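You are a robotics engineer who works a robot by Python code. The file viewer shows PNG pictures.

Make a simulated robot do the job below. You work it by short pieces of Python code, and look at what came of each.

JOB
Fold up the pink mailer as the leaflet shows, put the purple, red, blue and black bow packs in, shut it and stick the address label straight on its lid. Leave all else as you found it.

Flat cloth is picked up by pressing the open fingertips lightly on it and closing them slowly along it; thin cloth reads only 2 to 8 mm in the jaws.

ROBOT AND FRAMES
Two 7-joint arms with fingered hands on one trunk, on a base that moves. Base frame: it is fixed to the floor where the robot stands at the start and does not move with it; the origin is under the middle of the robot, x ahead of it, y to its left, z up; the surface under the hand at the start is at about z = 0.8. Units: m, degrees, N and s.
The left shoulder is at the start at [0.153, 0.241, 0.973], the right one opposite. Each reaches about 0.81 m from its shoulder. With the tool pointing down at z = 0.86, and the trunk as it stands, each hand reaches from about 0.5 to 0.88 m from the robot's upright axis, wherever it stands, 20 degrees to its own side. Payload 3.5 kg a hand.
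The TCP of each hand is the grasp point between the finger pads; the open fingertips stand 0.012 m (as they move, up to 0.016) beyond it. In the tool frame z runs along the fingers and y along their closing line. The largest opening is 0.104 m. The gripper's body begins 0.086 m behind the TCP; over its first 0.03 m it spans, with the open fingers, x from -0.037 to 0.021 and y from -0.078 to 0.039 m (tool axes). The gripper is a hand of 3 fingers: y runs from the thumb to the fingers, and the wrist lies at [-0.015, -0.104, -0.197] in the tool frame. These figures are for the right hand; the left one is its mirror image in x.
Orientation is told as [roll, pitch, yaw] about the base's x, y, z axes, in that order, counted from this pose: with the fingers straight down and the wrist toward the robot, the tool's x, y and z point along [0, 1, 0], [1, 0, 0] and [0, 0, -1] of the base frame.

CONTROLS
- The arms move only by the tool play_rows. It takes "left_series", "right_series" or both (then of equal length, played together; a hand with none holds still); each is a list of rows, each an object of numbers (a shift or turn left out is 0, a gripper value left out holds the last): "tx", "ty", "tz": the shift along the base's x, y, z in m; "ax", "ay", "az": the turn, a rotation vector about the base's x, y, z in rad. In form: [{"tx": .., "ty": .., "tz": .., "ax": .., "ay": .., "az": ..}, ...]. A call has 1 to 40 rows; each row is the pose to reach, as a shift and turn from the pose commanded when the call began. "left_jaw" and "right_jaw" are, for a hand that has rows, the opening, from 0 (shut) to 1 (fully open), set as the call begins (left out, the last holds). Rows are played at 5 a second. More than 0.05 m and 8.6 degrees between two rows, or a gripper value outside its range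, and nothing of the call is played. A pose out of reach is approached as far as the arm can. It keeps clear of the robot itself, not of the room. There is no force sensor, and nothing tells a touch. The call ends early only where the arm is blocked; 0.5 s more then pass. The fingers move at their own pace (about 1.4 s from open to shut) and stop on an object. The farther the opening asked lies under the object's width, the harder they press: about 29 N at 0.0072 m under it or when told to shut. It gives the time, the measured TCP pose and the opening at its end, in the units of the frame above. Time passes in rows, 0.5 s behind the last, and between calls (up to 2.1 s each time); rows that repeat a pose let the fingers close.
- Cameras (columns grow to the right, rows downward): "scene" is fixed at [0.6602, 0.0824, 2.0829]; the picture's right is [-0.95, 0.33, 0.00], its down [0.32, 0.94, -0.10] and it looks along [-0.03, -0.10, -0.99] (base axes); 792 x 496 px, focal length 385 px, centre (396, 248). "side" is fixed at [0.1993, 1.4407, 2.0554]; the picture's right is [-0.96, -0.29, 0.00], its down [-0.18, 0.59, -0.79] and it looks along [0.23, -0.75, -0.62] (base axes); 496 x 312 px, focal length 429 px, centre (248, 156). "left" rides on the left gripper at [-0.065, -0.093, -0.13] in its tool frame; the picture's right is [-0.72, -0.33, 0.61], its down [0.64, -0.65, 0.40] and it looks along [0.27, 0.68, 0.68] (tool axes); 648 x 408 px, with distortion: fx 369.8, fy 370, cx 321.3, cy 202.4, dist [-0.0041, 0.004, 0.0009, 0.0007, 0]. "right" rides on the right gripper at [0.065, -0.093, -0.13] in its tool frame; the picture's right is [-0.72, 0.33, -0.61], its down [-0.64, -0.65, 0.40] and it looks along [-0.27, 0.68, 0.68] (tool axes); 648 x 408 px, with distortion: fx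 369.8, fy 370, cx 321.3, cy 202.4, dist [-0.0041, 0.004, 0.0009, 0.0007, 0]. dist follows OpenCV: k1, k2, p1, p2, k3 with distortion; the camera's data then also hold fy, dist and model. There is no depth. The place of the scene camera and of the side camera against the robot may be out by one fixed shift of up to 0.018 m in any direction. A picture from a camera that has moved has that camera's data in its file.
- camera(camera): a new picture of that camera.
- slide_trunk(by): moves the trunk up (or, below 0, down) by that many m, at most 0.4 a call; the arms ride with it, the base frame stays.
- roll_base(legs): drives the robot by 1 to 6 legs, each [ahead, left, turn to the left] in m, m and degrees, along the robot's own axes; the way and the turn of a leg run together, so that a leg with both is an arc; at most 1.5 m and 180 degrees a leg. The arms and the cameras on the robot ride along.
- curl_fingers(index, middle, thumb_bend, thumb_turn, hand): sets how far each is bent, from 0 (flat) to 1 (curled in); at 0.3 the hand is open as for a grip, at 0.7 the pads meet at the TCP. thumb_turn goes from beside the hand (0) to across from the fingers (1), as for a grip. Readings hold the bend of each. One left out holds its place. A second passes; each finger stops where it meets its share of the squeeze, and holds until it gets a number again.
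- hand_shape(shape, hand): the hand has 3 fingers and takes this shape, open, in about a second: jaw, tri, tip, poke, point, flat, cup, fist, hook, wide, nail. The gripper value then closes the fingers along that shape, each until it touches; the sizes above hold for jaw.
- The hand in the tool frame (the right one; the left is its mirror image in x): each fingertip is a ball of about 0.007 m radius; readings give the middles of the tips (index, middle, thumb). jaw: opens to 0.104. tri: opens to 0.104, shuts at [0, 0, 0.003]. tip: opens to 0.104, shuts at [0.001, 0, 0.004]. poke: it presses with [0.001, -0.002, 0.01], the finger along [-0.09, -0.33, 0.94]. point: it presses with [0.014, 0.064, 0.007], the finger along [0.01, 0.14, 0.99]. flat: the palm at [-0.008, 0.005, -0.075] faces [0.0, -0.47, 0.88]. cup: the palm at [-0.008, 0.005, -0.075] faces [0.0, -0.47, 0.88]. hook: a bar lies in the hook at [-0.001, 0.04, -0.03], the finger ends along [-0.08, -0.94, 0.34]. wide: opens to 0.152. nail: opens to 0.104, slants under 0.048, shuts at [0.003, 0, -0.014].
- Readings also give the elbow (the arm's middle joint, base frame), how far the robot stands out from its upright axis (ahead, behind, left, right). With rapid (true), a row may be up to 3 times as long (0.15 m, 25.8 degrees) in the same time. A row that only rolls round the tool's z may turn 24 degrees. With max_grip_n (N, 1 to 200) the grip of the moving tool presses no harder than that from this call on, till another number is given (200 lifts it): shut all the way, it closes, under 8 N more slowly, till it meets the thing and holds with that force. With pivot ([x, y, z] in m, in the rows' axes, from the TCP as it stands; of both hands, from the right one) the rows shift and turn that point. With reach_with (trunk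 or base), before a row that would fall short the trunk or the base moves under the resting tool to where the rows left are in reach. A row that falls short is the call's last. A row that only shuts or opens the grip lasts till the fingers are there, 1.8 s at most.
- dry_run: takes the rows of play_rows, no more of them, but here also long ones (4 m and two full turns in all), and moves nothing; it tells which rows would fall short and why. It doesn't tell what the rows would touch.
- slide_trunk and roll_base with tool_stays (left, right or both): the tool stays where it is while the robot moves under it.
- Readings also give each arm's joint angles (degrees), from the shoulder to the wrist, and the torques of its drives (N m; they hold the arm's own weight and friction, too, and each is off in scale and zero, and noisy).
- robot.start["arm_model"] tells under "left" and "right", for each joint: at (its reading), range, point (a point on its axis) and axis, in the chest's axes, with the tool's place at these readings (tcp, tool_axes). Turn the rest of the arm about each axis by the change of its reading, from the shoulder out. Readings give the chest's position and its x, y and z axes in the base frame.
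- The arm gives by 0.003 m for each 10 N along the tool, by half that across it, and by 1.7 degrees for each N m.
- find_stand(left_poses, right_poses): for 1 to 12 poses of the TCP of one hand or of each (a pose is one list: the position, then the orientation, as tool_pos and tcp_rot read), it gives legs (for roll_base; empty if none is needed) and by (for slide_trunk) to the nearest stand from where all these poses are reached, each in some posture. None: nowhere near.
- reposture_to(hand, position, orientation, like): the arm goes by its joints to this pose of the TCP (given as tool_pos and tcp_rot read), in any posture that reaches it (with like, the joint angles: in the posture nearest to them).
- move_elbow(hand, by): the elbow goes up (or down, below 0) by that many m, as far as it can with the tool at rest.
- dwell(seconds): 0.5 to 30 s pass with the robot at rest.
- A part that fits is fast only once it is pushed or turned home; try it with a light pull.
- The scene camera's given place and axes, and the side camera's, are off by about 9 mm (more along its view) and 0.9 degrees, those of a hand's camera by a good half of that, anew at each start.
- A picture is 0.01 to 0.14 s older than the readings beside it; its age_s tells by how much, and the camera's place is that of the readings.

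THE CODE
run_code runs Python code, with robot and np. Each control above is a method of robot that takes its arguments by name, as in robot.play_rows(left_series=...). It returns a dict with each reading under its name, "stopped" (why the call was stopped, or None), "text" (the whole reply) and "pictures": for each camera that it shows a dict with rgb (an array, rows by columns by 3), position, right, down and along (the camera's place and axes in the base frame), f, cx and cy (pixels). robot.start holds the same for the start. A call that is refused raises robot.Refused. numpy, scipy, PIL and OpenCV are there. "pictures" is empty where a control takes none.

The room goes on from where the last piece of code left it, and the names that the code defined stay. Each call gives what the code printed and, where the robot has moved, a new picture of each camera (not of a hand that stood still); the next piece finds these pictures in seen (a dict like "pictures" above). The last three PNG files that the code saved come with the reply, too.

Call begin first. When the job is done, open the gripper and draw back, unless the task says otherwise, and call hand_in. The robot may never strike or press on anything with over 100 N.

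Request:
begin()

```text
The code runs in /workdir/runs/start0.
time: 0.0
left_tool_pos: [0.4562, 0.1181, 1.0021]
left_tcp_rot: [0.1, 0.0, 0.1]
left_finger_gap: 0.1039
left_shape: jaw
left_bend: [0.3, 0.3, 0.3, 0.97]
left_fingertips: [[-0.0057, 0.0574, 0.003], [0.0113, 0.0589, 0.0041], [-0.0001, -0.0592, 0.0017]]
left_joint angles: [133.1, 33.1, -59.6, 124.8, 91.2, -115.2, 88.5]
left_joint torques: [8.32, -1.47, 4.98, -4.08, -0.66, 0.13, 0.02]
left_elbow: [0.3935, 0.3819, 1.083]
right_tool_pos: [0.4934, -0.2761, 1.015]
right_tcp_rot: [0.0, 0.1, 0.0]
right_finger_gap: 0.1035
right_shape: jaw
right_bend: [0.3, 0.3, 0.3, 0.97]
right_fingertips: [[0.0061, 0.0584, 0.002], [-0.0111, 0.0594, 0.0041], [-0.0003, -0.0593, 0.0021]]
right_joint angles: [120.0, 57.3, -44.5, 119.7, 86.3, -115.2, 55.5]
right_joint torques: [11.46, -0.77, 2.35, -2.32, -0.4, 0.35, 0.12]
right_elbow: [0.3298, -0.4801, 1.0182]
trunk travel left (down, up): [-0.075, 0.679]
robot x, y, heading: [-0.0011, 0.0018, 0.1]
stands out: [0.571, 0.24, 0.456, 0.559]
chest position: [0.1338, -0.0003, 0.9813]
chest axes: [[0.9282, 0.0, -0.3722], [0.0, 1.0, 0.0], [0.3722, 0.0, 0.9282]]
at 0 s; pictures: scene, right, left, side
```

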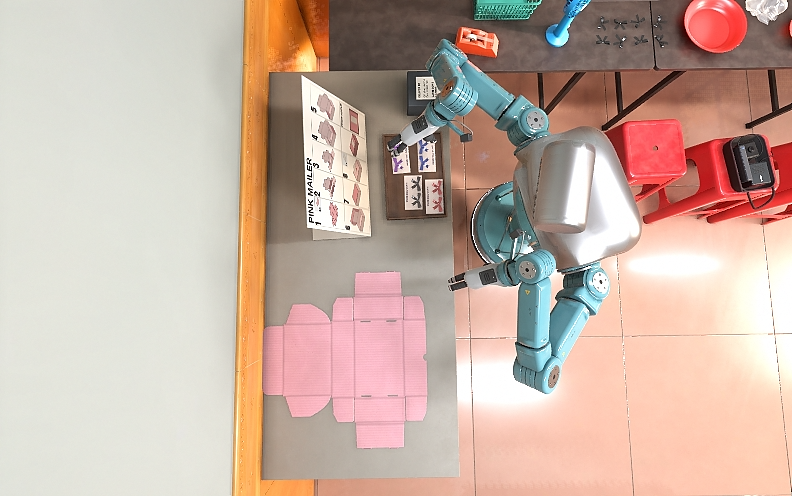

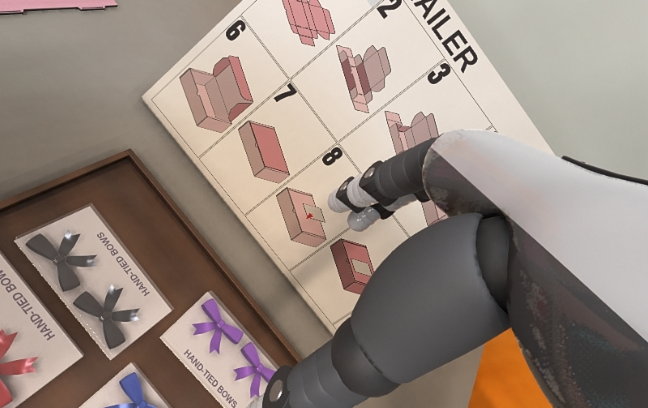

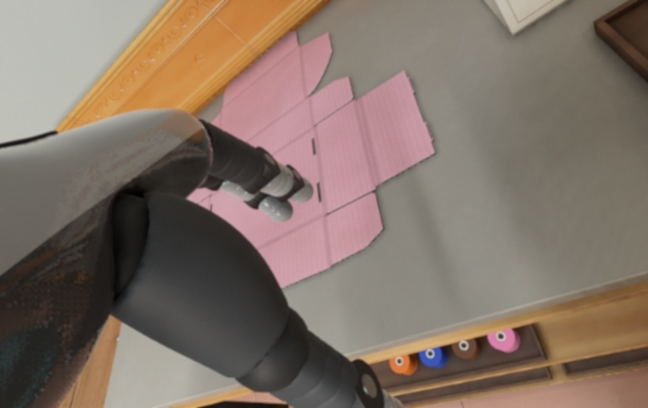

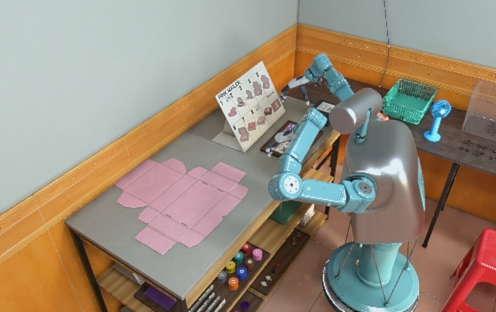

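```python
import numpy as np, cv2, json
from PIL import Image
print(robot.start.keys())
print(json.dumps(robot.start['arm_model'])[:3000])
for k,p in robot.start['pictures'].items():
    print(k,{a:(b if a!='rgb' else b.shape) for a,b in p.items()})
def crop(img,x0,y0,x1,y1,s,name):
    c=img[y0:y1,x0:x1]
    c=cv2.resize(c,None,fx=s,fy=s,interpolation=cv2.INTER_CUBIC)
    Image.fromarray(c).save(name)
P=robot.start['pictures']
crop(P['scene']['rgb'],250,50,480,260,5,'a.png')
crop(P['scene']['rgb'],250,250,480,490,5,'b.png')
crop(P['right']['rgb'],130,0,520,340,3,'c.png')
```

```text
dict_keys(['stopped', 'text', 'time', 'left_tool_pos', 'left_tcp_rot', 'left_finger_gap', 'left_shape', 'left_bend', 'left_fingertips', 'left_joint angles', 'left_joint torques', 'left_elbow', 'right_tool_pos', 'right_tcp_rot', 'right_finger_gap', 'right_shape', 'right_bend', 'right_fingertips', 'right_joint angles', 'right_joint torques', 'right_elbow', 'trunk travel left (down, up)', 'robot x, y, heading', 'stands out', 'chest position', 'chest axes', 'pictures', 'arm_model'])
{"left": {"at": [133.1, 33.06, -59.6, 124.85, 91.19, -115.17, 88.52], "range": [[-66.0, 170.0], [-23.0, 147.0], [-147.0, 147.0], [2.0, 144.0], [-164.0, 164.0], [-115.0, 115.0], [-172.0, 172.0]], "point": [[0.02, 0.1735, 0.0], [0.02, 0.2405, 0.0], [0.0754, 0.2899, 0.0518], [0.2045, 0.3843, 0.1925], [0.1876, 0.3047, 0.2388], [0.1211, 0.1333, 0.2842], [0.1681, 0.1334, 0.2557]], "axis": [[0.0, -1.0, 0.0], [-0.6832, 0.0, 0.7302], [-0.612, -0.5455, -0.5726], [0.7909, -0.4241, -0.4412], [0.3514, 0.9049, -0.2399], [-0.5173, -0.0259, -0.8554], [-0.8557, -0.0004, 0.5175]], "slides": [false, false, false, false, false, false, false], "tcp": [0.2914, 0.1183, 0.1399], "tool_axes": [[-0.0004, 1.0, 0.0001], [0.9283, 0.0004, 0.3719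], [0.3719, 0.0003, -0.9283]]}, "right": {"at": [119.95, 57.25, -44.46, 119.73, 86.3, -115.16, 55.47], "range": [[-66.0, 170.0], [-23.0, 147.0], [-147.0, 147.0], [2.0, 144.0], [-164.0, 164.0], [-115.0, 115.0], [-172.0, 172.0]], "point": [[0.02, -0.1735, 0.0], [0.02, -0.2405, 0.0], [0.0624, -0.3166, 0.0244], [0.1658, -0.4833, 0.1077], [0.1709, -0.4324, 0.1861], [0.1522, -0.2912, 0.3107], [0.1993, -0.2912, 0.2823]], "axis": [[0.0, -1.0, 0.0], [0.4993, 0.0, -0.8665], [0.4687, -0.8411, 0.2701], [-0.8698, -0.3861, 0.3072], [-0.0986, 0.7461, 0.6585], [0.4263, -0.5663, 0.7054], [0.8558, -0.0002, -0.5173]], "slides": [false, false, false, false, false, false, false], "tcp": [0.3226, -0.2761, 0.1665], "tool_axes": [[-0.0002, 1.0, -0.0007], [0.9282, 0.0005, 0.3721], [0.3721, -0.0006, -0.9282]]}}
scene {'position': array([0.6602, 0.0824, 2.0829]), 'right': array([-0.9454,  0.326 ,  0.    ]), 'down': array([ 0.3243,  0.9404, -0.1024]), 'along': array([-0.0334, -0.0968, -0.9947]), 'f': 384.9, 'cx': 396.0, 'cy': 248.0, 'age_s': 0.089, 'rgb': (496, 792, 3)}
right {'position': array([ 0.4013, -0.2113,  1.1445]), 'right': array([ 0.3268, -0.7186,  0.6138]), 'down': array([-0.6514, -0.6419, -0.4046]), 'along': array([ 0.6848, -0.2676, -0.6779]), 'f': 369.8, 'cx': 321.3, 'cy': 202.4, 'fy': 370.0, 'dist': array([-0.0041,  0.004 ,  0.0009,  0.0007,  0.    ]), 'model': 'radial', 'age_s': 0.042, 'rgb': (408, 648, 3)}
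left {'position': array([0.3646, 0.0538, 1.132 ]), 'right': array([-0.3243, -0.7208, -0.6126]), 'down': array([-0.6542,  0.6387, -0.4052]), 'along': array([ 0.6833,  0.2693, -0.6786]), 'f': 369.8, 'cx': 321.3, 'cy': 202.4, 'fy': 370.0, 'dist': array([-0.0041,  0.004 ,  0.0009,  0.0007,  0.    ]), 'model': 'radial', 'age_s': 0.025, 'rgb': (408, 648, 3)}
side {'position': array([0.1993, 1.4407, 2.0554]), 'right': array([-0.9566, -0.2913,  0.    ]), 'down': array([-0.1803,  0.5923, -0.7853]), 'along': array([ 0.2287, -0.7513, -0.6191]), 'f': 428.6, 'cx': 248.0, 'cy': 156.0, 'age_s': 0.095, 'rgb': (312, 496, 3)}
at 0 s; pictures: a.png, b.png, c.png
```

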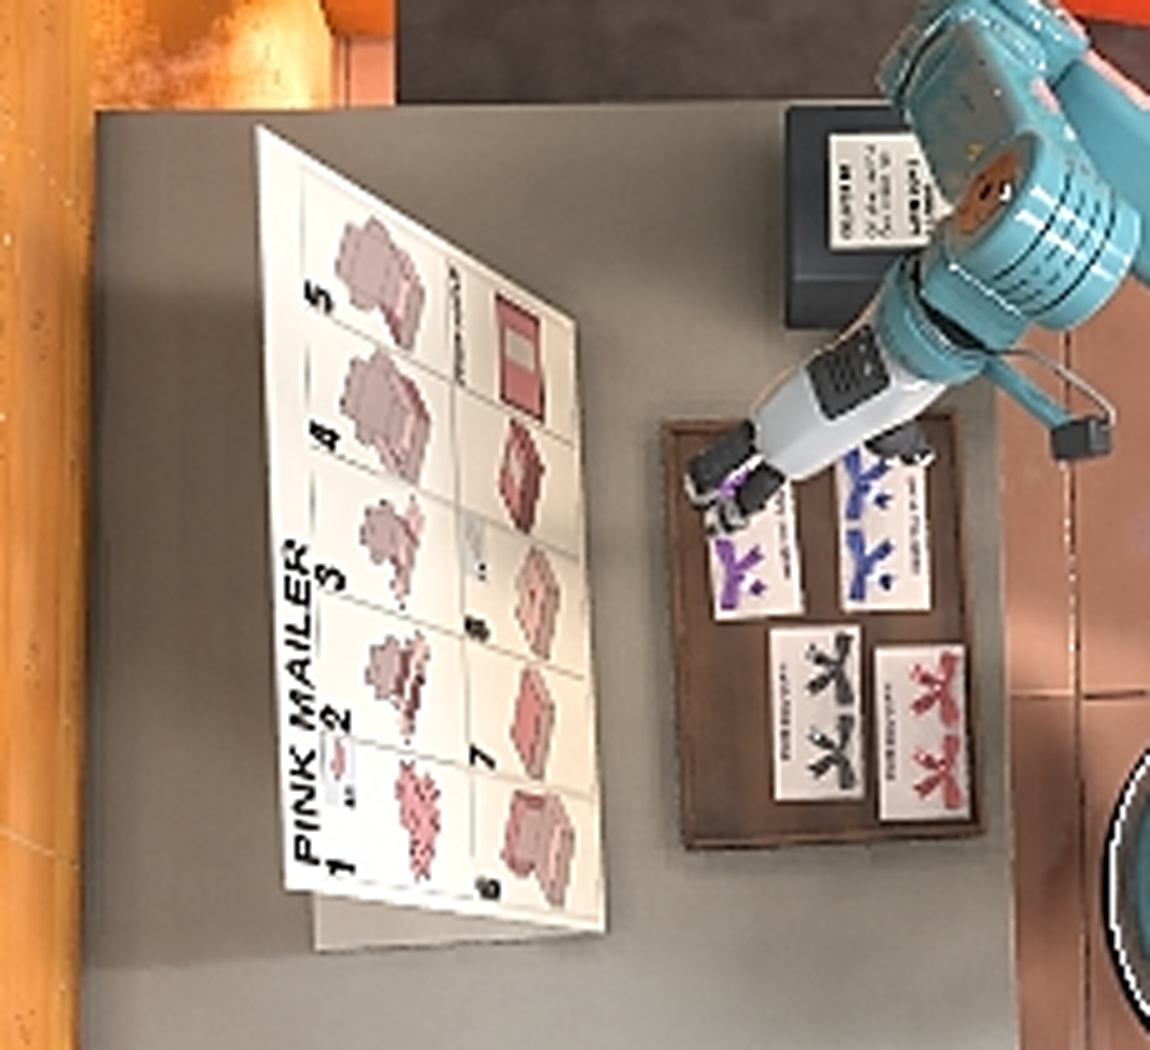

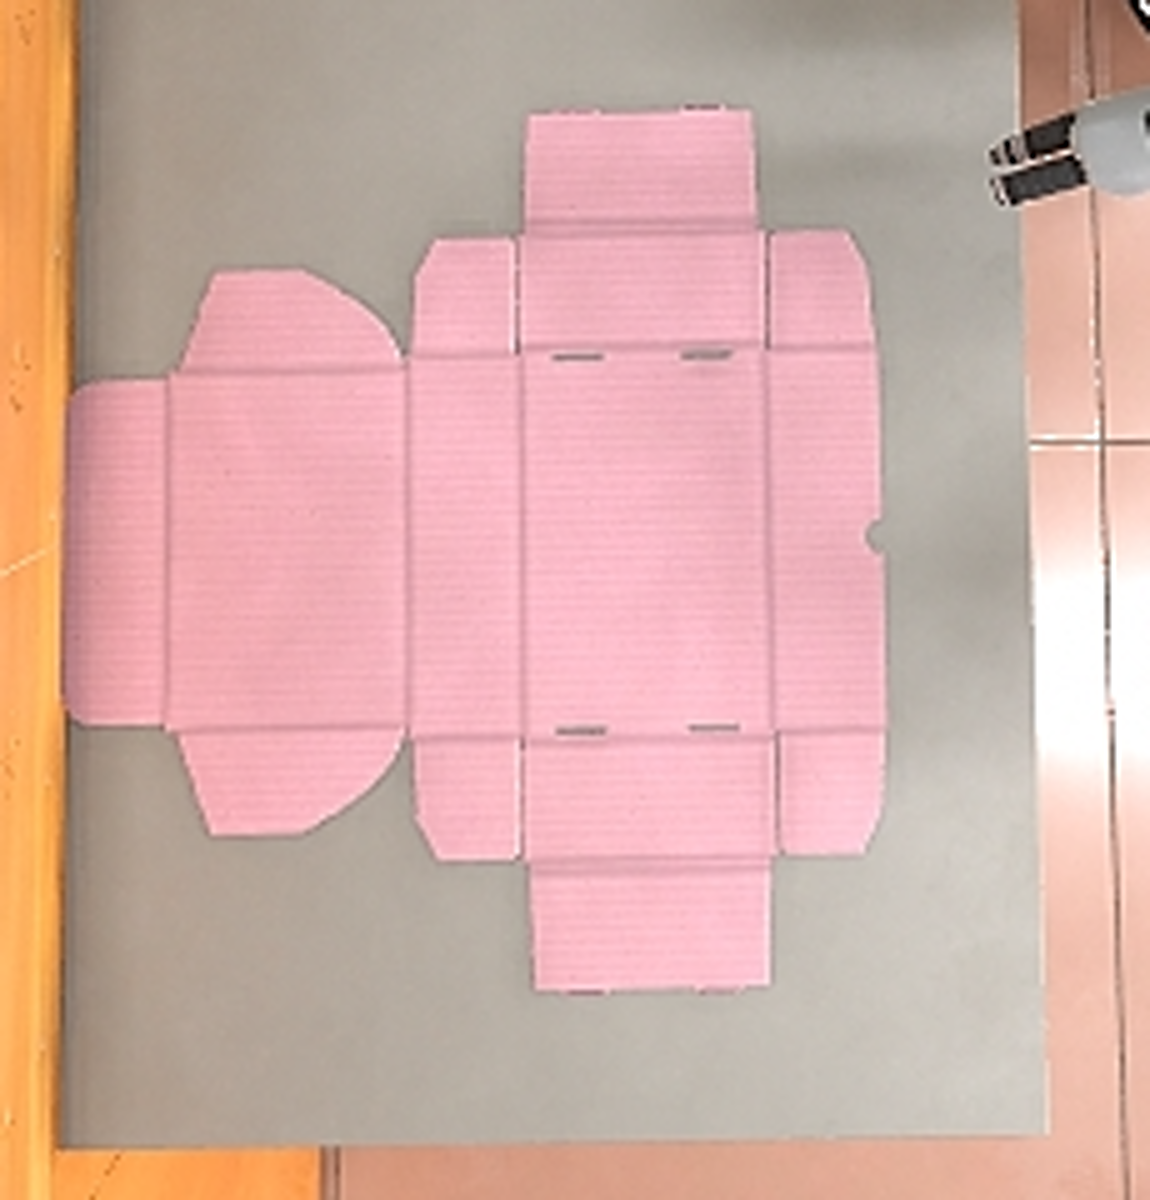

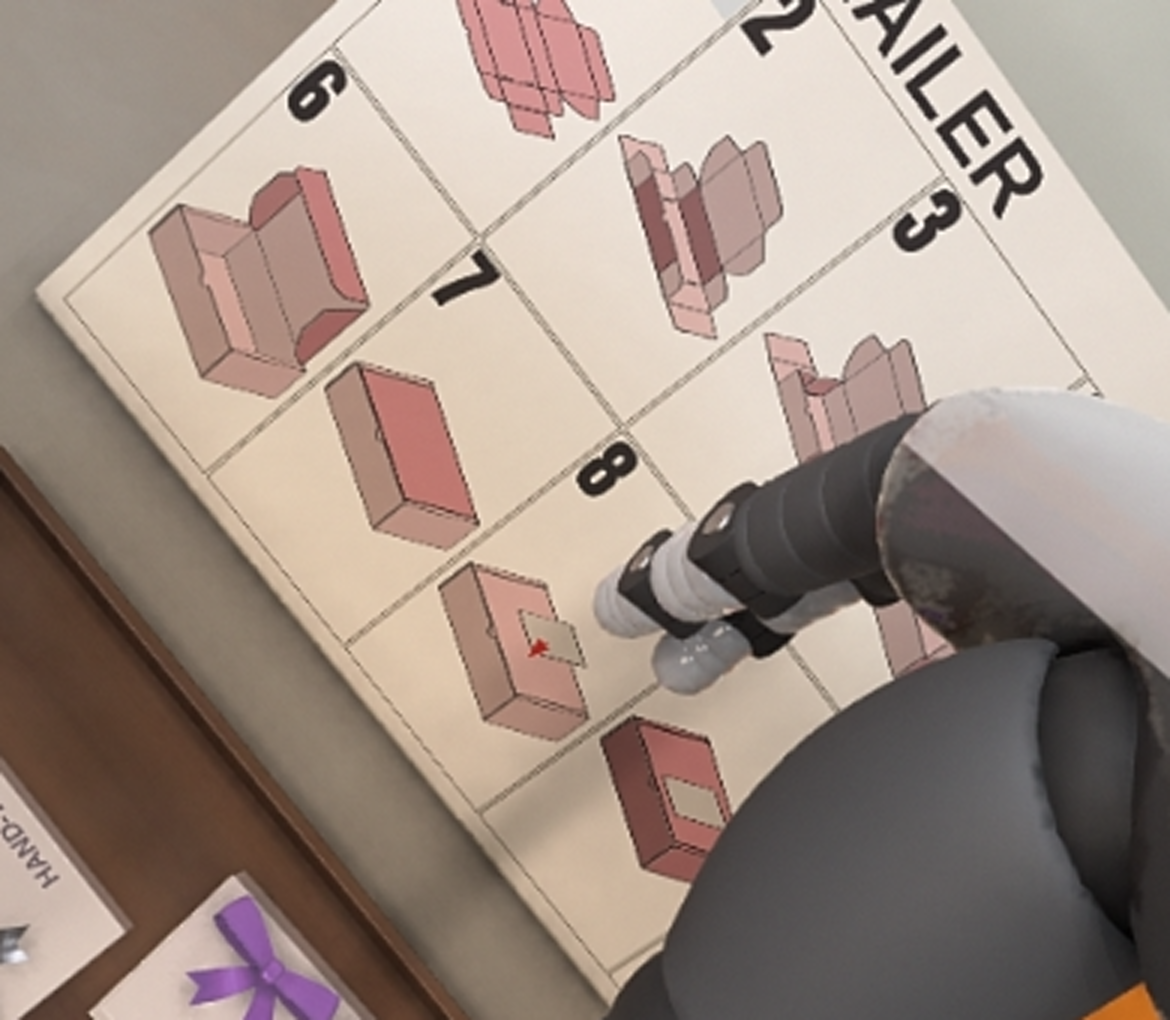

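```python
from scipy.spatial.transform import Rotation as Rot, Slerp
np.set_printoptions(precision=4,suppress=True,linewidth=150)
R0=np.array([[0,1,0],[1,0,0],[0,0,-1.]]).T
def rpy2R(r): return Rot.from_euler('xyz',r,degrees=True).as_matrix()@R0
def R2rpy(R): return Rot.from_matrix(R@R0.T).as_euler('xyz',degrees=True)
def ray(p,u,v):
    fx=p['f'];fy=p.get('fy',fx)
    if 'dist' in p:
        K=np.array([[fx,0,p['cx']],[0,fy,p['cy']],[0,0,1.]])
        x,y=cv2.undistortPoints(np.array([[[u,v]]],float),K,np.array(p['dist'],float))[0,0]
    else:
        x=(u-p['cx'])/fx;y=(v-p['cy'])/fy
    d=np.array(p['right'])*x+np.array(p['down'])*y+np.array(p['along'])
    return np.array(p['position']),d/np.linalg.norm(d)
def onz(p,u,v,z):
    o,d=ray(p,u,v);return o+d*(z-o[2])/d[2]
def proj(p,X):
    X=np.atleast_2d(X)-np.array(p['position'])
    x=X@p['right'];y=X@p['down'];z=X@p['along']
    x=x/z;y=y/z
    if 'dist' in p:
        k1,k2,p1,p2,k3=p['dist'];r2=x*x+y*y
        f=1+k1*r2+k2*r2**2+k3*r2**3
        x,y=x*f+2*p1*x*y+p2*(r2+2*x*x), y*f+p1*(r2+2*y*y)+2*p2*x*y
    return np.c_[p['f']*x+p['cx'],p.get('fy',p['f'])*y+p['cy']]
def tri(obs):
    A=np.zeros((3,3));b=np.zeros(3)
    rs=[ray(*o) for o in obs]
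    for o,d in rs:
        M=np.eye(3)-np.outer(d,d);A+=M;b+=M@o
    X=np.linalg.solve(A,b)
    return X,[float(np.linalg.norm((np.eye(3)-np.outer(d,d))@(X-o))) for o,d in rs]
S=P['scene']
for n,(u,v) in dict(tabNL=(459.5,477),tabFL=(262,479),tabFR=(269,72),tabNR=(449,70),
   b1=(250+522/5,250+357/5),b2=(250+765/5,250+350/5),b3=(250+773/5,250+733/5),b4=(250+524/5,250+737/5),
   front=(250+880/5,250+350/5),back=(250+408/5,250+358/5),lid=(250+168/5,250+376/5),tuck=(250+68/5,250+400/5),
   side=(250+640/5,250+235/5),side2=(250+640/5,250+220/5),side3=(250+640/5,250+112/5),
   tray1=(383,134),tray2=(387,220),tray3=(447,217),leaf1=(371,236),leaf2=(365,114)).items():
    print(n,onz(S,u,v,0.8))
```

```text
tabNL [0.6645 0.7101 0.8   ]
tabFL [1.2558 0.5125 0.8   ]
tabFR [ 0.8365 -0.7762  0.8   ]
tabNR [ 0.2356 -0.5768  0.8   ]
b1 [0.8254 0.1422 0.8   ]
b2 [0.6729 0.19   0.8   ]
b3 [0.7479 0.4217 0.8   ]
b4 [0.9004 0.3718 0.8   ]
front [0.6015 0.2147 0.8   ]
back [0.8965 0.1184 0.8   ]
lid [1.0491 0.0781 0.8   ]
tuck [1.1157 0.0716 0.8   ]
side [0.7265 0.0922 0.8   ]
side2 [0.7234 0.0828 0.8   ]
side3 [0.7004 0.0152 0.8   ]
tray1 [ 0.5305 -0.4315  0.8   ]
tray2 [ 0.6149 -0.1422  0.8   ]
tray3 [ 0.4199 -0.0858  0.8   ]
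leaf1 [ 0.6834 -0.1082  0.8   ]
leaf2 [ 0.5663 -0.5202  0.8   ]
at 0 s; pictures: none, as the robot has not moved
```

```python
ST={'last':robot.start}
CMD={}
def meas(h,r=None):
    r=r or ST['last']; return np.array(r[h+'_tool_pos'],float),rpy2R(r[h+'_tcp_rot'])
def sync(h=None):
    for k in ([h] if h else ['left','right']): CMD[k]=meas(k)
sync()
def upd(r):
    ST['last']=r
    if r.get('stopped'): print('STOPPED:',r['stopped'])
    return r
def rep(hs=('left','right')):
    r=ST['last']
    for h in hs:
        p,R=meas(h)
        print(h,'pos',p,'rot',r[h+'_tcp_rot'],'gap',r[h+'_finger_gap'],'err',(p-CMD[h][0]).round(4),'aerr',np.degrees(Rot.from_matrix(R@CMD[h][1].T).as_rotvec()).round(1),'\n   q',r[h+'_joint angles'],'elb',r[h+'_elbow'])
def interp(p0,R0_,p1,R1,n):
    rv=Rot.from_matrix(R1@R0_.T).as_rotvec()
    return [(p0+(p1-p0)*t,Rot.from_rotvec(rv*t).as_matrix()@R0_) for t in np.arange(1,n+1)/n]
def nsteps(p0,R0_,p1,R1,ds,da):
    return max(1,int(np.ceil(np.linalg.norm(p1-p0)/ds-1e-6)),int(np.ceil(np.degrees(Rot.from_matrix(R1@R0_.T).magnitude())/da-1e-6)))
def torows(h,poses):
    p0,Rc=CMD[h];rows=[]
    for p,R in poses:
        d=p-p0;a=Rot.from_matrix(R@Rc.T).as_rotvec()
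        rows.append(dict(tx=float(d[0]),ty=float(d[1]),tz=float(d[2]),ax=float(a[0]),ay=float(a[1]),az=float(a[2])))
    return rows
def play(paths,**kw):
    n=max(len(v) for v in paths.values())
    paths={h:list(v)+[v[-1]]*(n-len(v)) for h,v in paths.items()}
    for i in range(0,n,40):
        args={h+'_series':torows(h,v[i:i+40]) for h,v in paths.items()}
        r=upd(robot.play_rows(**args,**kw))
        if r.get('stopped'):
            for h in paths: sync(h)
            return r
        for h,v in paths.items():
            CMD[h]=v[i:i+40][-1]
    return r
def move(left=None,right=None,ds=0.035,da=7,**kw):
    # each: list of (p,R) waypoints or one (p,R); None entries keep
    tg={h:(t if isinstance(t,list) else [t]) for h,t in (('left',left),('right',right)) if t is not None}
    m=max(len(t) for t in tg.values());paths={h:[] for h in tg};cur={h:CMD[h] for h in tg}
    for i in range(m):
        nx={}
        for h,t in tg.items():
            p,R=t[min(i,len(t)-1)]
            nx[h]=(cur[h][0] if p is None else np.array(p,float),cur[h][1] if R is None else R)
        n=max(nsteps(*cur[h],*nx[h],ds,da) for h in tg)
        for h in tg: paths[h]+=interp(*cur[h],*nx[h],n)
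        cur=nx
    return play(paths,**kw)
def dry(h,poses):
    r=robot.dry_run(**{h+'_series':torows(h,poses)});return r['text']
def cam(c): return robot.camera(camera=c)['pictures'][c]
def save(img,name,s=1):
    if s!=1: img=cv2.resize(img,None,fx=s,fy=s,interpolation=cv2.INTER_CUBIC)
    Image.fromarray(img).save(name)
def warp(p,O,ex,ey,w,h,res):
    xs,ys=np.meshgrid(np.arange(int(w/res))*res,np.arange(int(h/res))*res)
    X=np.array(O)+xs[...,None]*np.array(ex)+ys[...,None]*np.array(ey)
    uv=proj(p,X.reshape(-1,3)).reshape(*xs.shape,2).astype(np.float32)
    return cv2.remap(p['rgb'],uv[...,0],uv[...,1],cv2.INTER_CUBIC)
r=move(right=([0.47,-0.36,1.10],rpy2R([0,0,-10])))
print(r['text'])
LF=[cam('right')]
save(LF[0]['rgb'],'a.png',2)
```

```text
time: 1.4
left_tool_pos: [0.4562, 0.118, 1.0021]
left_tcp_rot: [0.1, 0.0, 0.1]
left_finger_gap: 0.1039
left_shape: jaw
left_bend: [0.3, 0.3, 0.3, 0.97]
left_fingertips: [[-0.0057, 0.0574, 0.003], [0.0113, 0.0589, 0.0041], [-0.0001, -0.0592, 0.0017]]
left_joint angles: [133.9, 33.1, -59.9, 124.7, 91.6, -114.9, 88.5]
left_joint torques: [8.08, -1.44, 5.08, -4.04, -0.7, 0.15, 0.04]
left_elbow: [0.3979, 0.3833, 1.0825]
right_tool_pos: [0.475, -0.3601, 1.0983]
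right_tcp_rot: [0.0, -0.3, -10.0]
right_finger_gap: 0.1035
right_shape: jaw
right_bend: [0.3, 0.3, 0.3, 0.97]
right_fingertips: [[0.0061, 0.0584, 0.002], [-0.0111, 0.0594, 0.0041], [-0.0003, -0.0593, 0.0021]]
right_joint angles: [155.9, 64.9, -73.8, 103.2, 93.5, -115.0, 46.4]
right_joint torques: [8.48, -5.39, 2.35, -2.03, -0.41, 0.41, 0.15]
right_elbow: [0.2589, -0.5032, 1.0814]
right joints allow a turn about the tool's z of: [10.0, -100.0]
trunk travel left (down, up): [-0.075, 0.679]
robot x, y, heading: [-0.0012, 0.0018, 0.1]
stands out: [0.548, 0.24, 0.456, 0.571]
chest position: [0.1347, 0.0005, 0.979]
chest axes: [[0.9272, 0.0, -0.3747], [0.0, 1.0, 0.0], [0.3747, 0.0, 0.9272]]
at 1 s; pictures: scene, right, side, a.png
```

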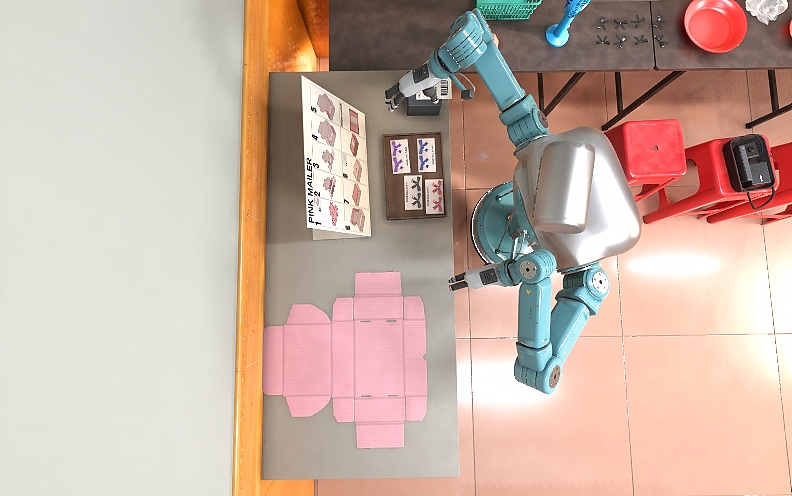

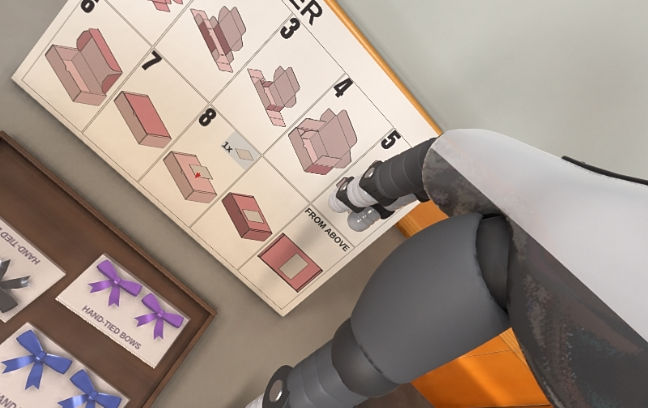

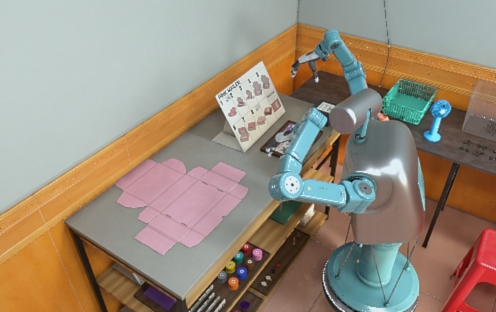

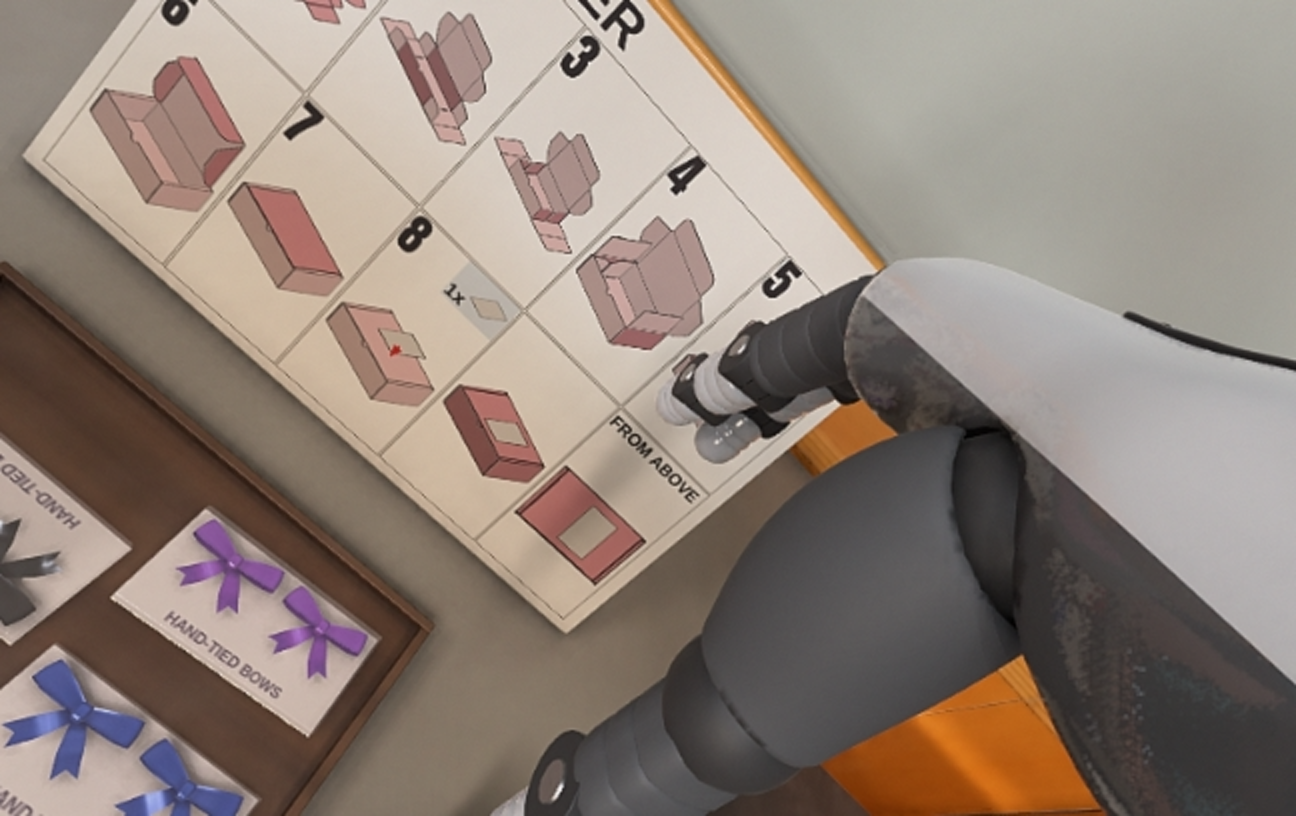

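```python
X,e=tri([(P['right'],142,97),(LF[0],12,78)]);print(X,e)
X2,e=tri([(P['right'],130+338/3,48/3),(S,250+475/5,50+890/5)]);print(X2,e)
r=move(right=([0.50,-0.43,1.06],rpy2R([0,-15,-25])))
rep(['right'])
LF.append(cam('right'))
save(LF[1]['rgb'],'a.png',2)
```

```text
[ 0.6829 -0.1061  0.805 ] [0.000715843924431763, 0.0007158439244317402]
[ 0.7473 -0.1366  0.9239] [0.0022767146295498927, 0.002276714629549829]
right pos [ 0.5015 -0.4295  1.0613] rot [0.1, -15.1, -25.1] gap 0.1035 err [0.0015 0.0005 0.0013] aerr [ 0.  -0.1 -0.1] 
   q [150.2, 78.0, -75.6, 117.0, 73.8, -106.1, 51.9] elb [0.2178, -0.5304, 1.0347]
at 3 s; pictures: scene, right, side, a.png
```

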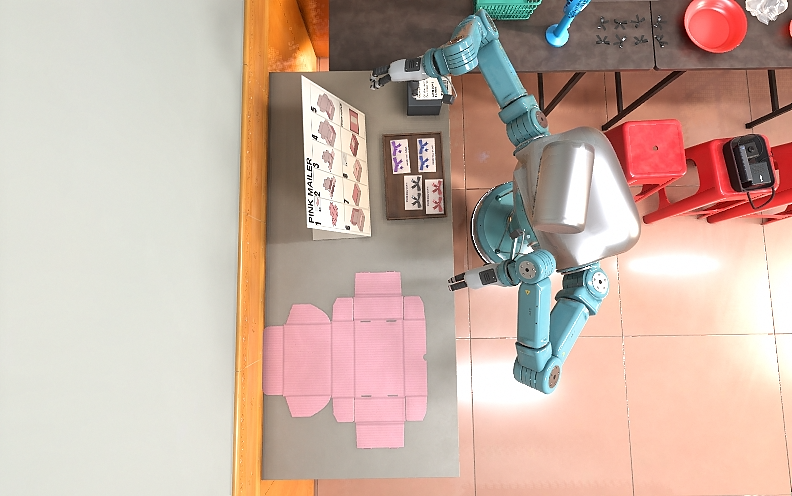

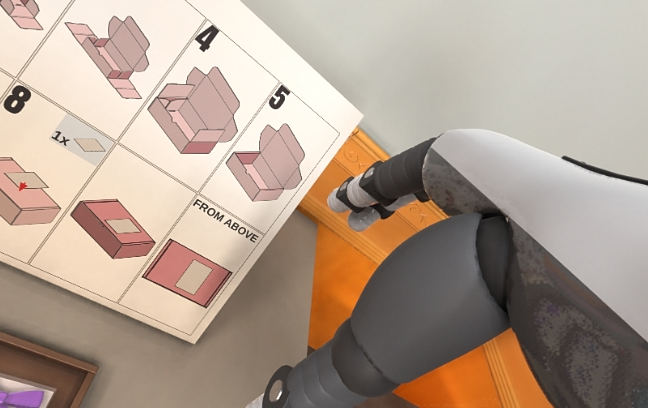

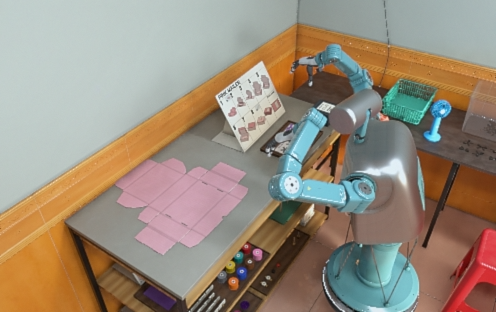

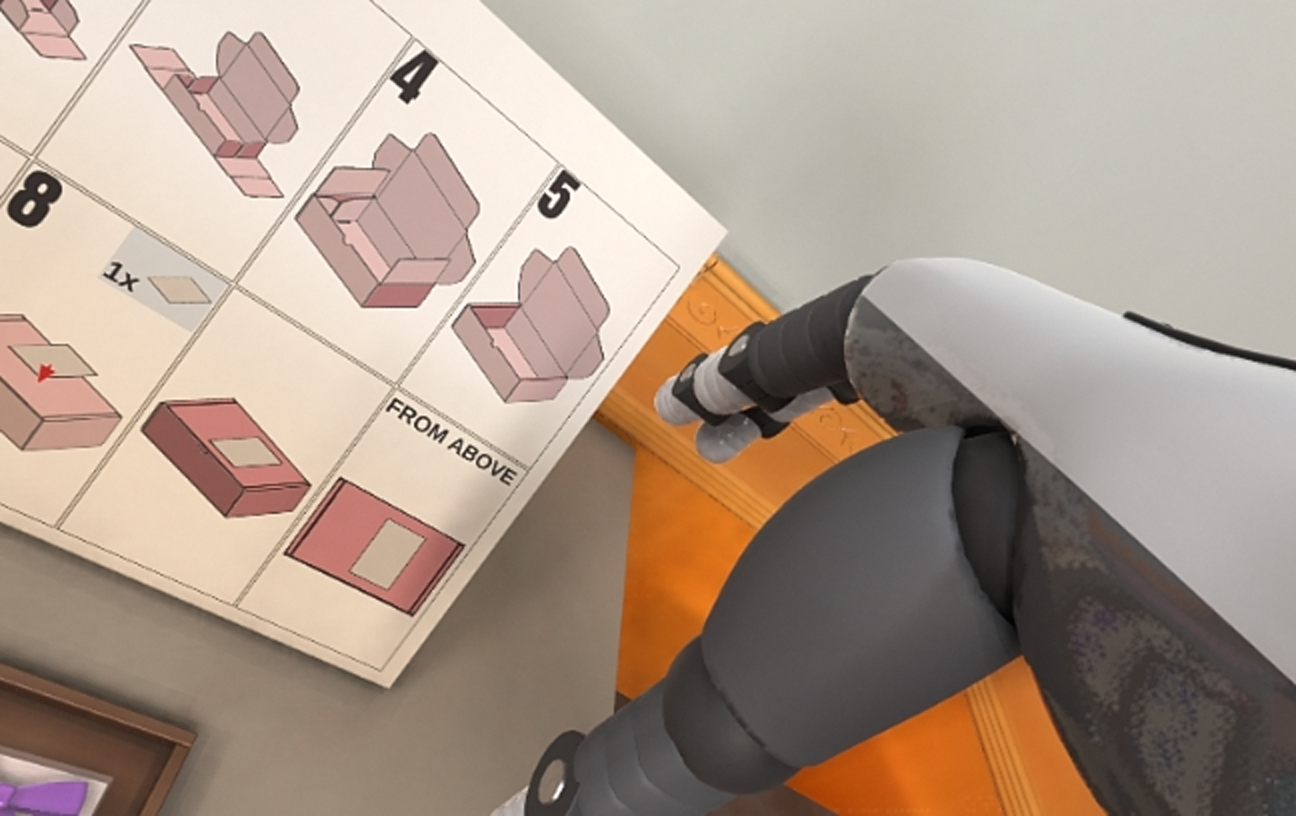

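```python
BL=np.array([0.6829,-0.1061,0.805])
BR,e=tri([(LF[0],283,316),(LF[1],194,343.5)]);print(BR,e)
TR,e=tri([(S,302,75),(LF[1],363.5,117)]);print(TR,e)
ex=(BR-BL);W=np.linalg.norm(ex);ex/=W
ey=(BR-TR);ey-=ex*(ey@ex);H=np.linalg.norm(ey);ey/=H
print(W,H,ex,ey)
O=BL-ey*H
save(warp(LF[1],O+ex*W*0.38,ex,ey,W*0.62,H,0.0002),'a.png')
save(warp(P['right'],O,ex,ey,W*0.62,H,0.0002),'b.png')
```

```text
[ 0.572  -0.4992  0.8195] [0.0005611738008601998, 0.0005611738008602972]
[ 0.719  -0.553   1.0633] [0.007991912685279268, 0.007991912685279247]
0.4086895133958671 0.2889785328652871 [-0.2714 -0.9618  0.0354] [-0.5279  0.118  -0.8411]
at 3 s; pictures: a.png, b.png
```

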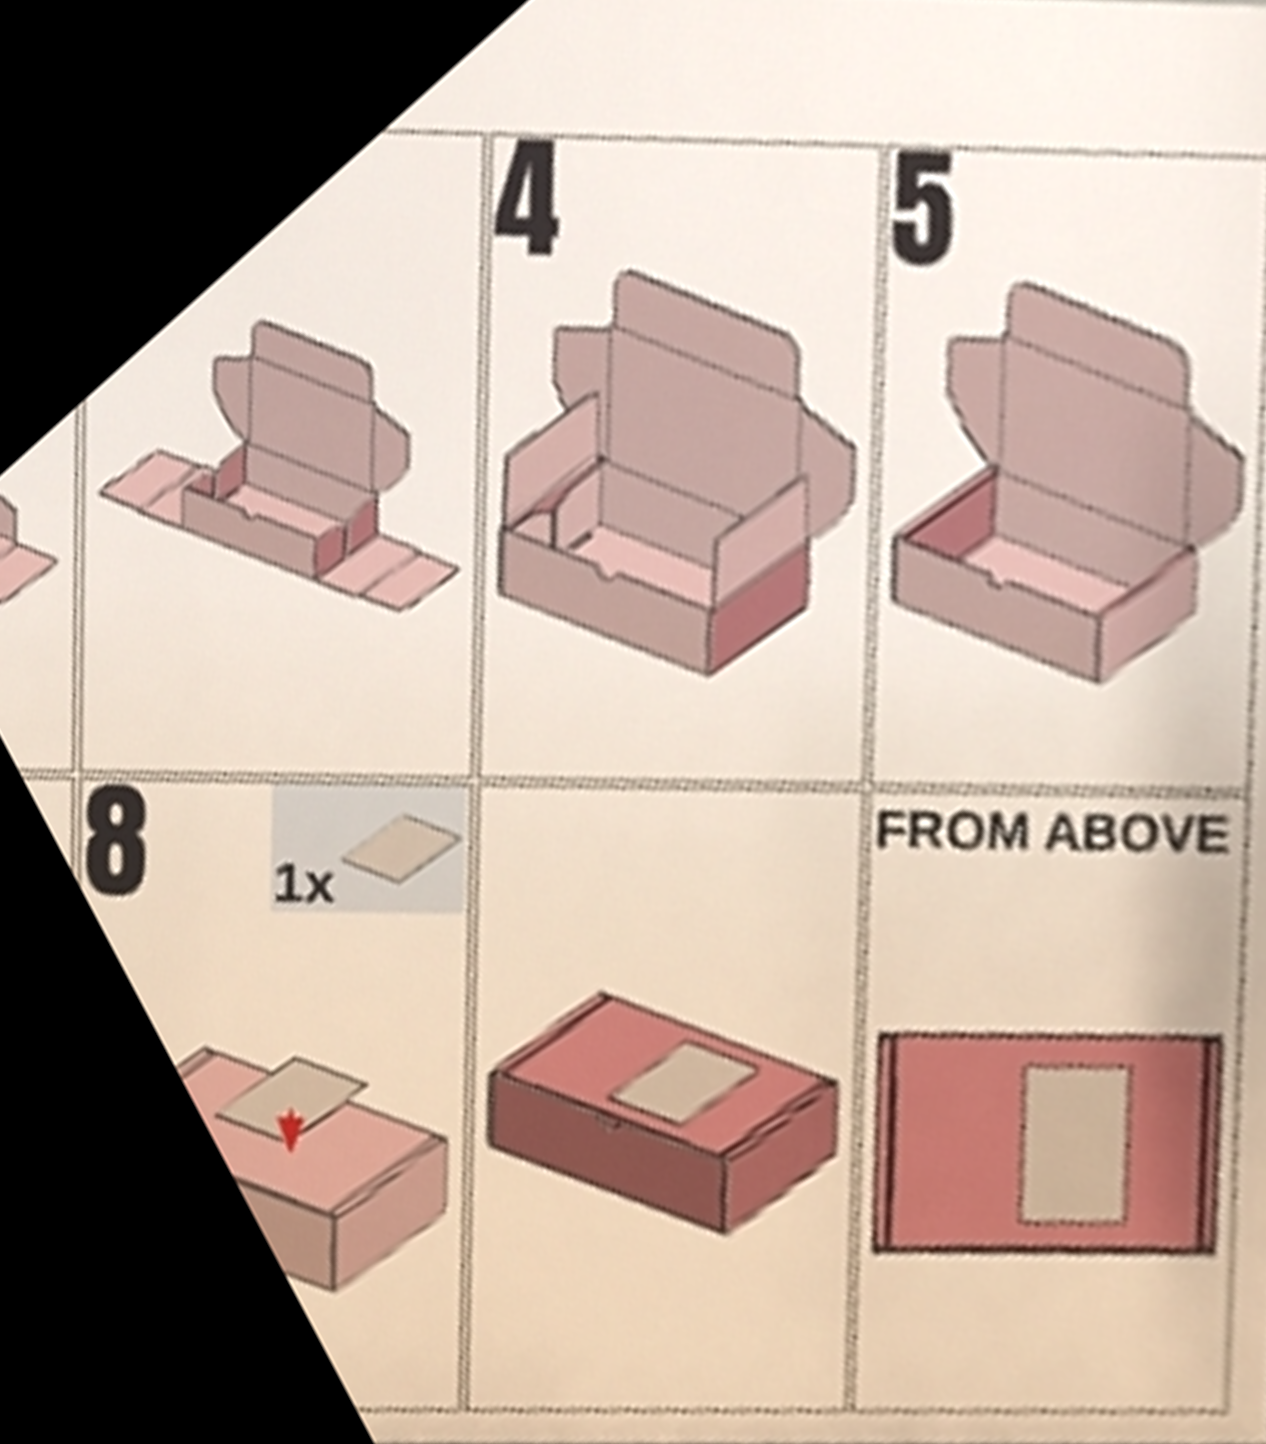

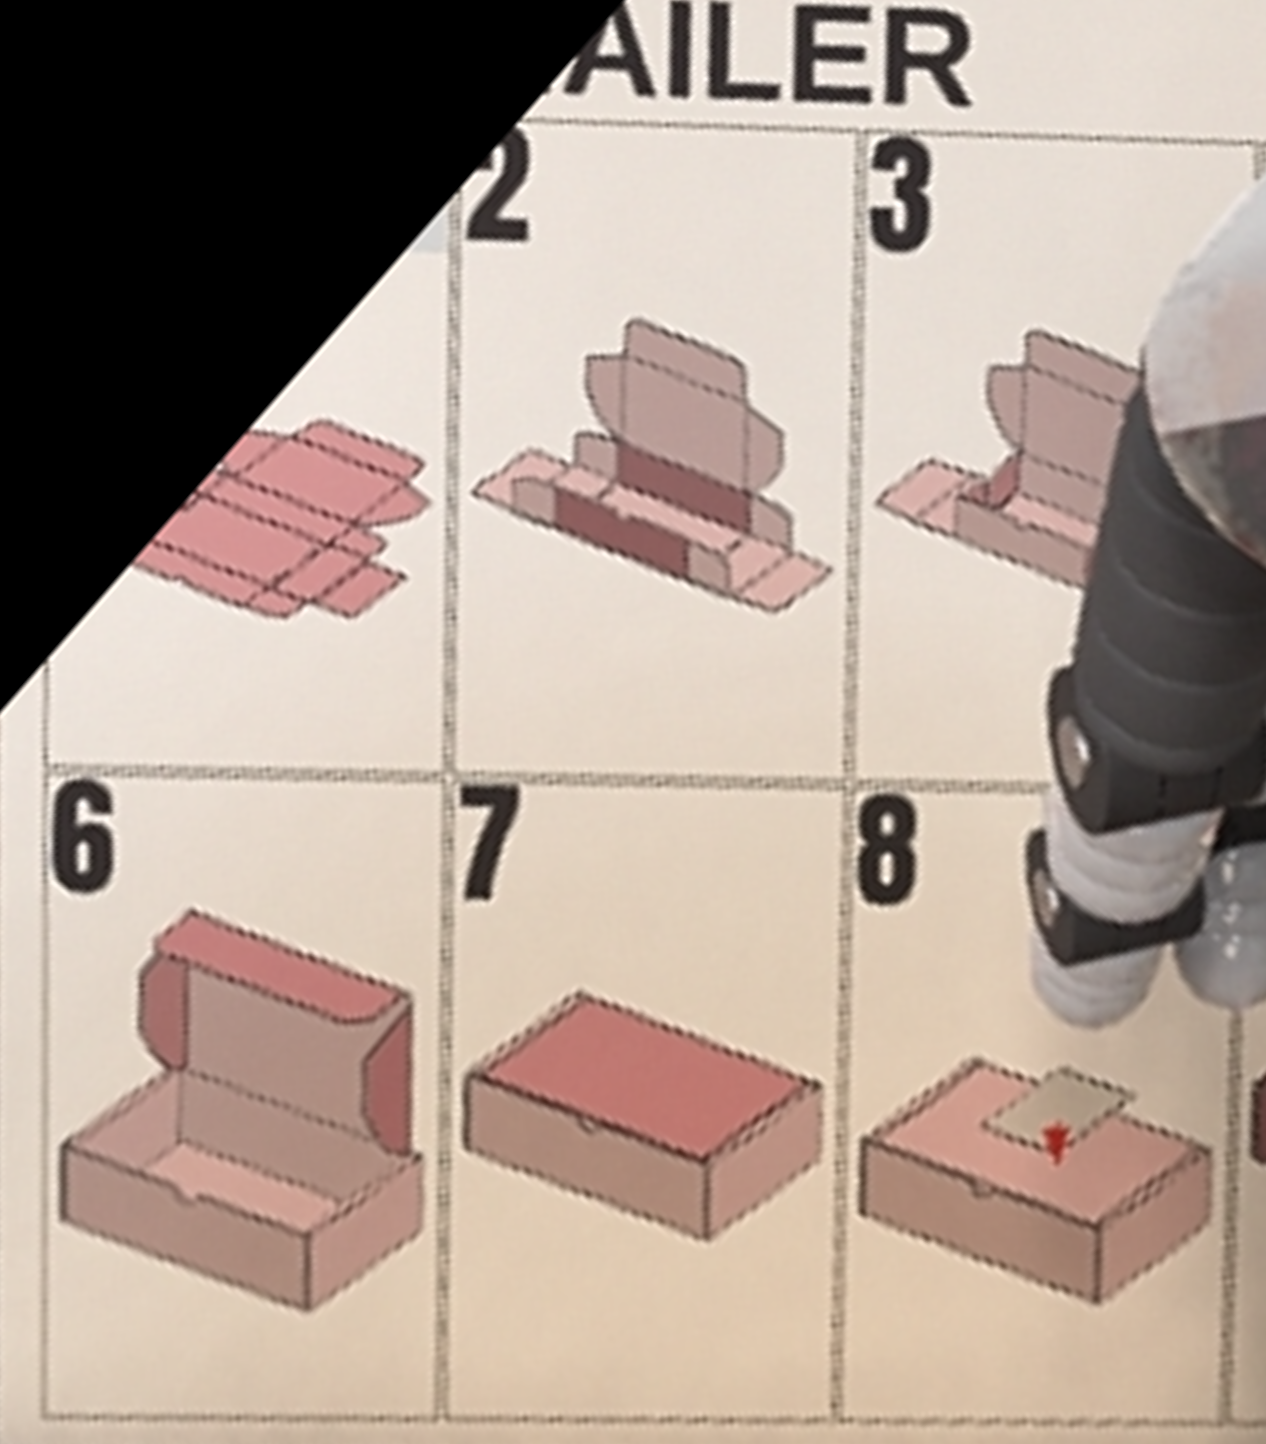

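```python
r=upd(robot.slide_trunk(by=0.2));sync();print(r['text'])
S2=cam('scene');crop(S2['rgb'],380,50,480,150,9,'a.png')
D2=cam('side');crop(D2['rgb'],240,60,370,170,8,'b.png')
```

```text
time: 6.2
left_tool_pos: [0.458, 0.1183, 1.2003]
left_tcp_rot: [0.0, 0.2, -0.1]
left_finger_gap: 0.1039
left_shape: jaw
left_bend: [0.3, 0.3, 0.3, 0.97]
left_fingertips: [[-0.0057, 0.0574, 0.003], [0.0113, 0.0589, 0.0041], [-0.0001, -0.0592, 0.0017]]
left_joint angles: [110.4, 29.8, -57.7, 112.0, 75.6, -115.0, 72.9]
left_joint torques: [10.49, -1.58, 6.52, -3.0, -0.46, 0.22, 0.0]
left_elbow: [0.3371, 0.3685, 1.2489]
right_tool_pos: [0.5008, -0.4304, 1.259]
right_tcp_rot: [0.0, -14.9, -25.0]
right_finger_gap: 0.1035
right_shape: jaw
right_bend: [0.3, 0.3, 0.3, 0.97]
right_fingertips: [[0.0061, 0.0584, 0.002], [-0.0111, 0.0594, 0.0041], [-0.0003, -0.0593, 0.0021]]
right_joint angles: [101.4, 62.7, -40.8, 104.4, 54.9, -110.1, 42.7]
right_joint torques: [12.53, -0.5, 2.36, -0.92, -0.46, 0.43, 0.11]
right_elbow: [0.227, -0.5007, 1.21]
trunk travel left (down, up): [-0.275, 0.479]
robot x, y, heading: [-0.001, 0.0018, 0.1]
stands out: [0.568, 0.24, 0.44, 0.574]
chest position: [0.0542, -0.0006, 1.1811]
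chest axes: [[0.9888, 0.0, -0.149], [0.0, 1.0, 0.0], [0.149, 0.0, 0.9888]]
at 6 s; pictures: scene, right, left, side, a.png, b.png
```

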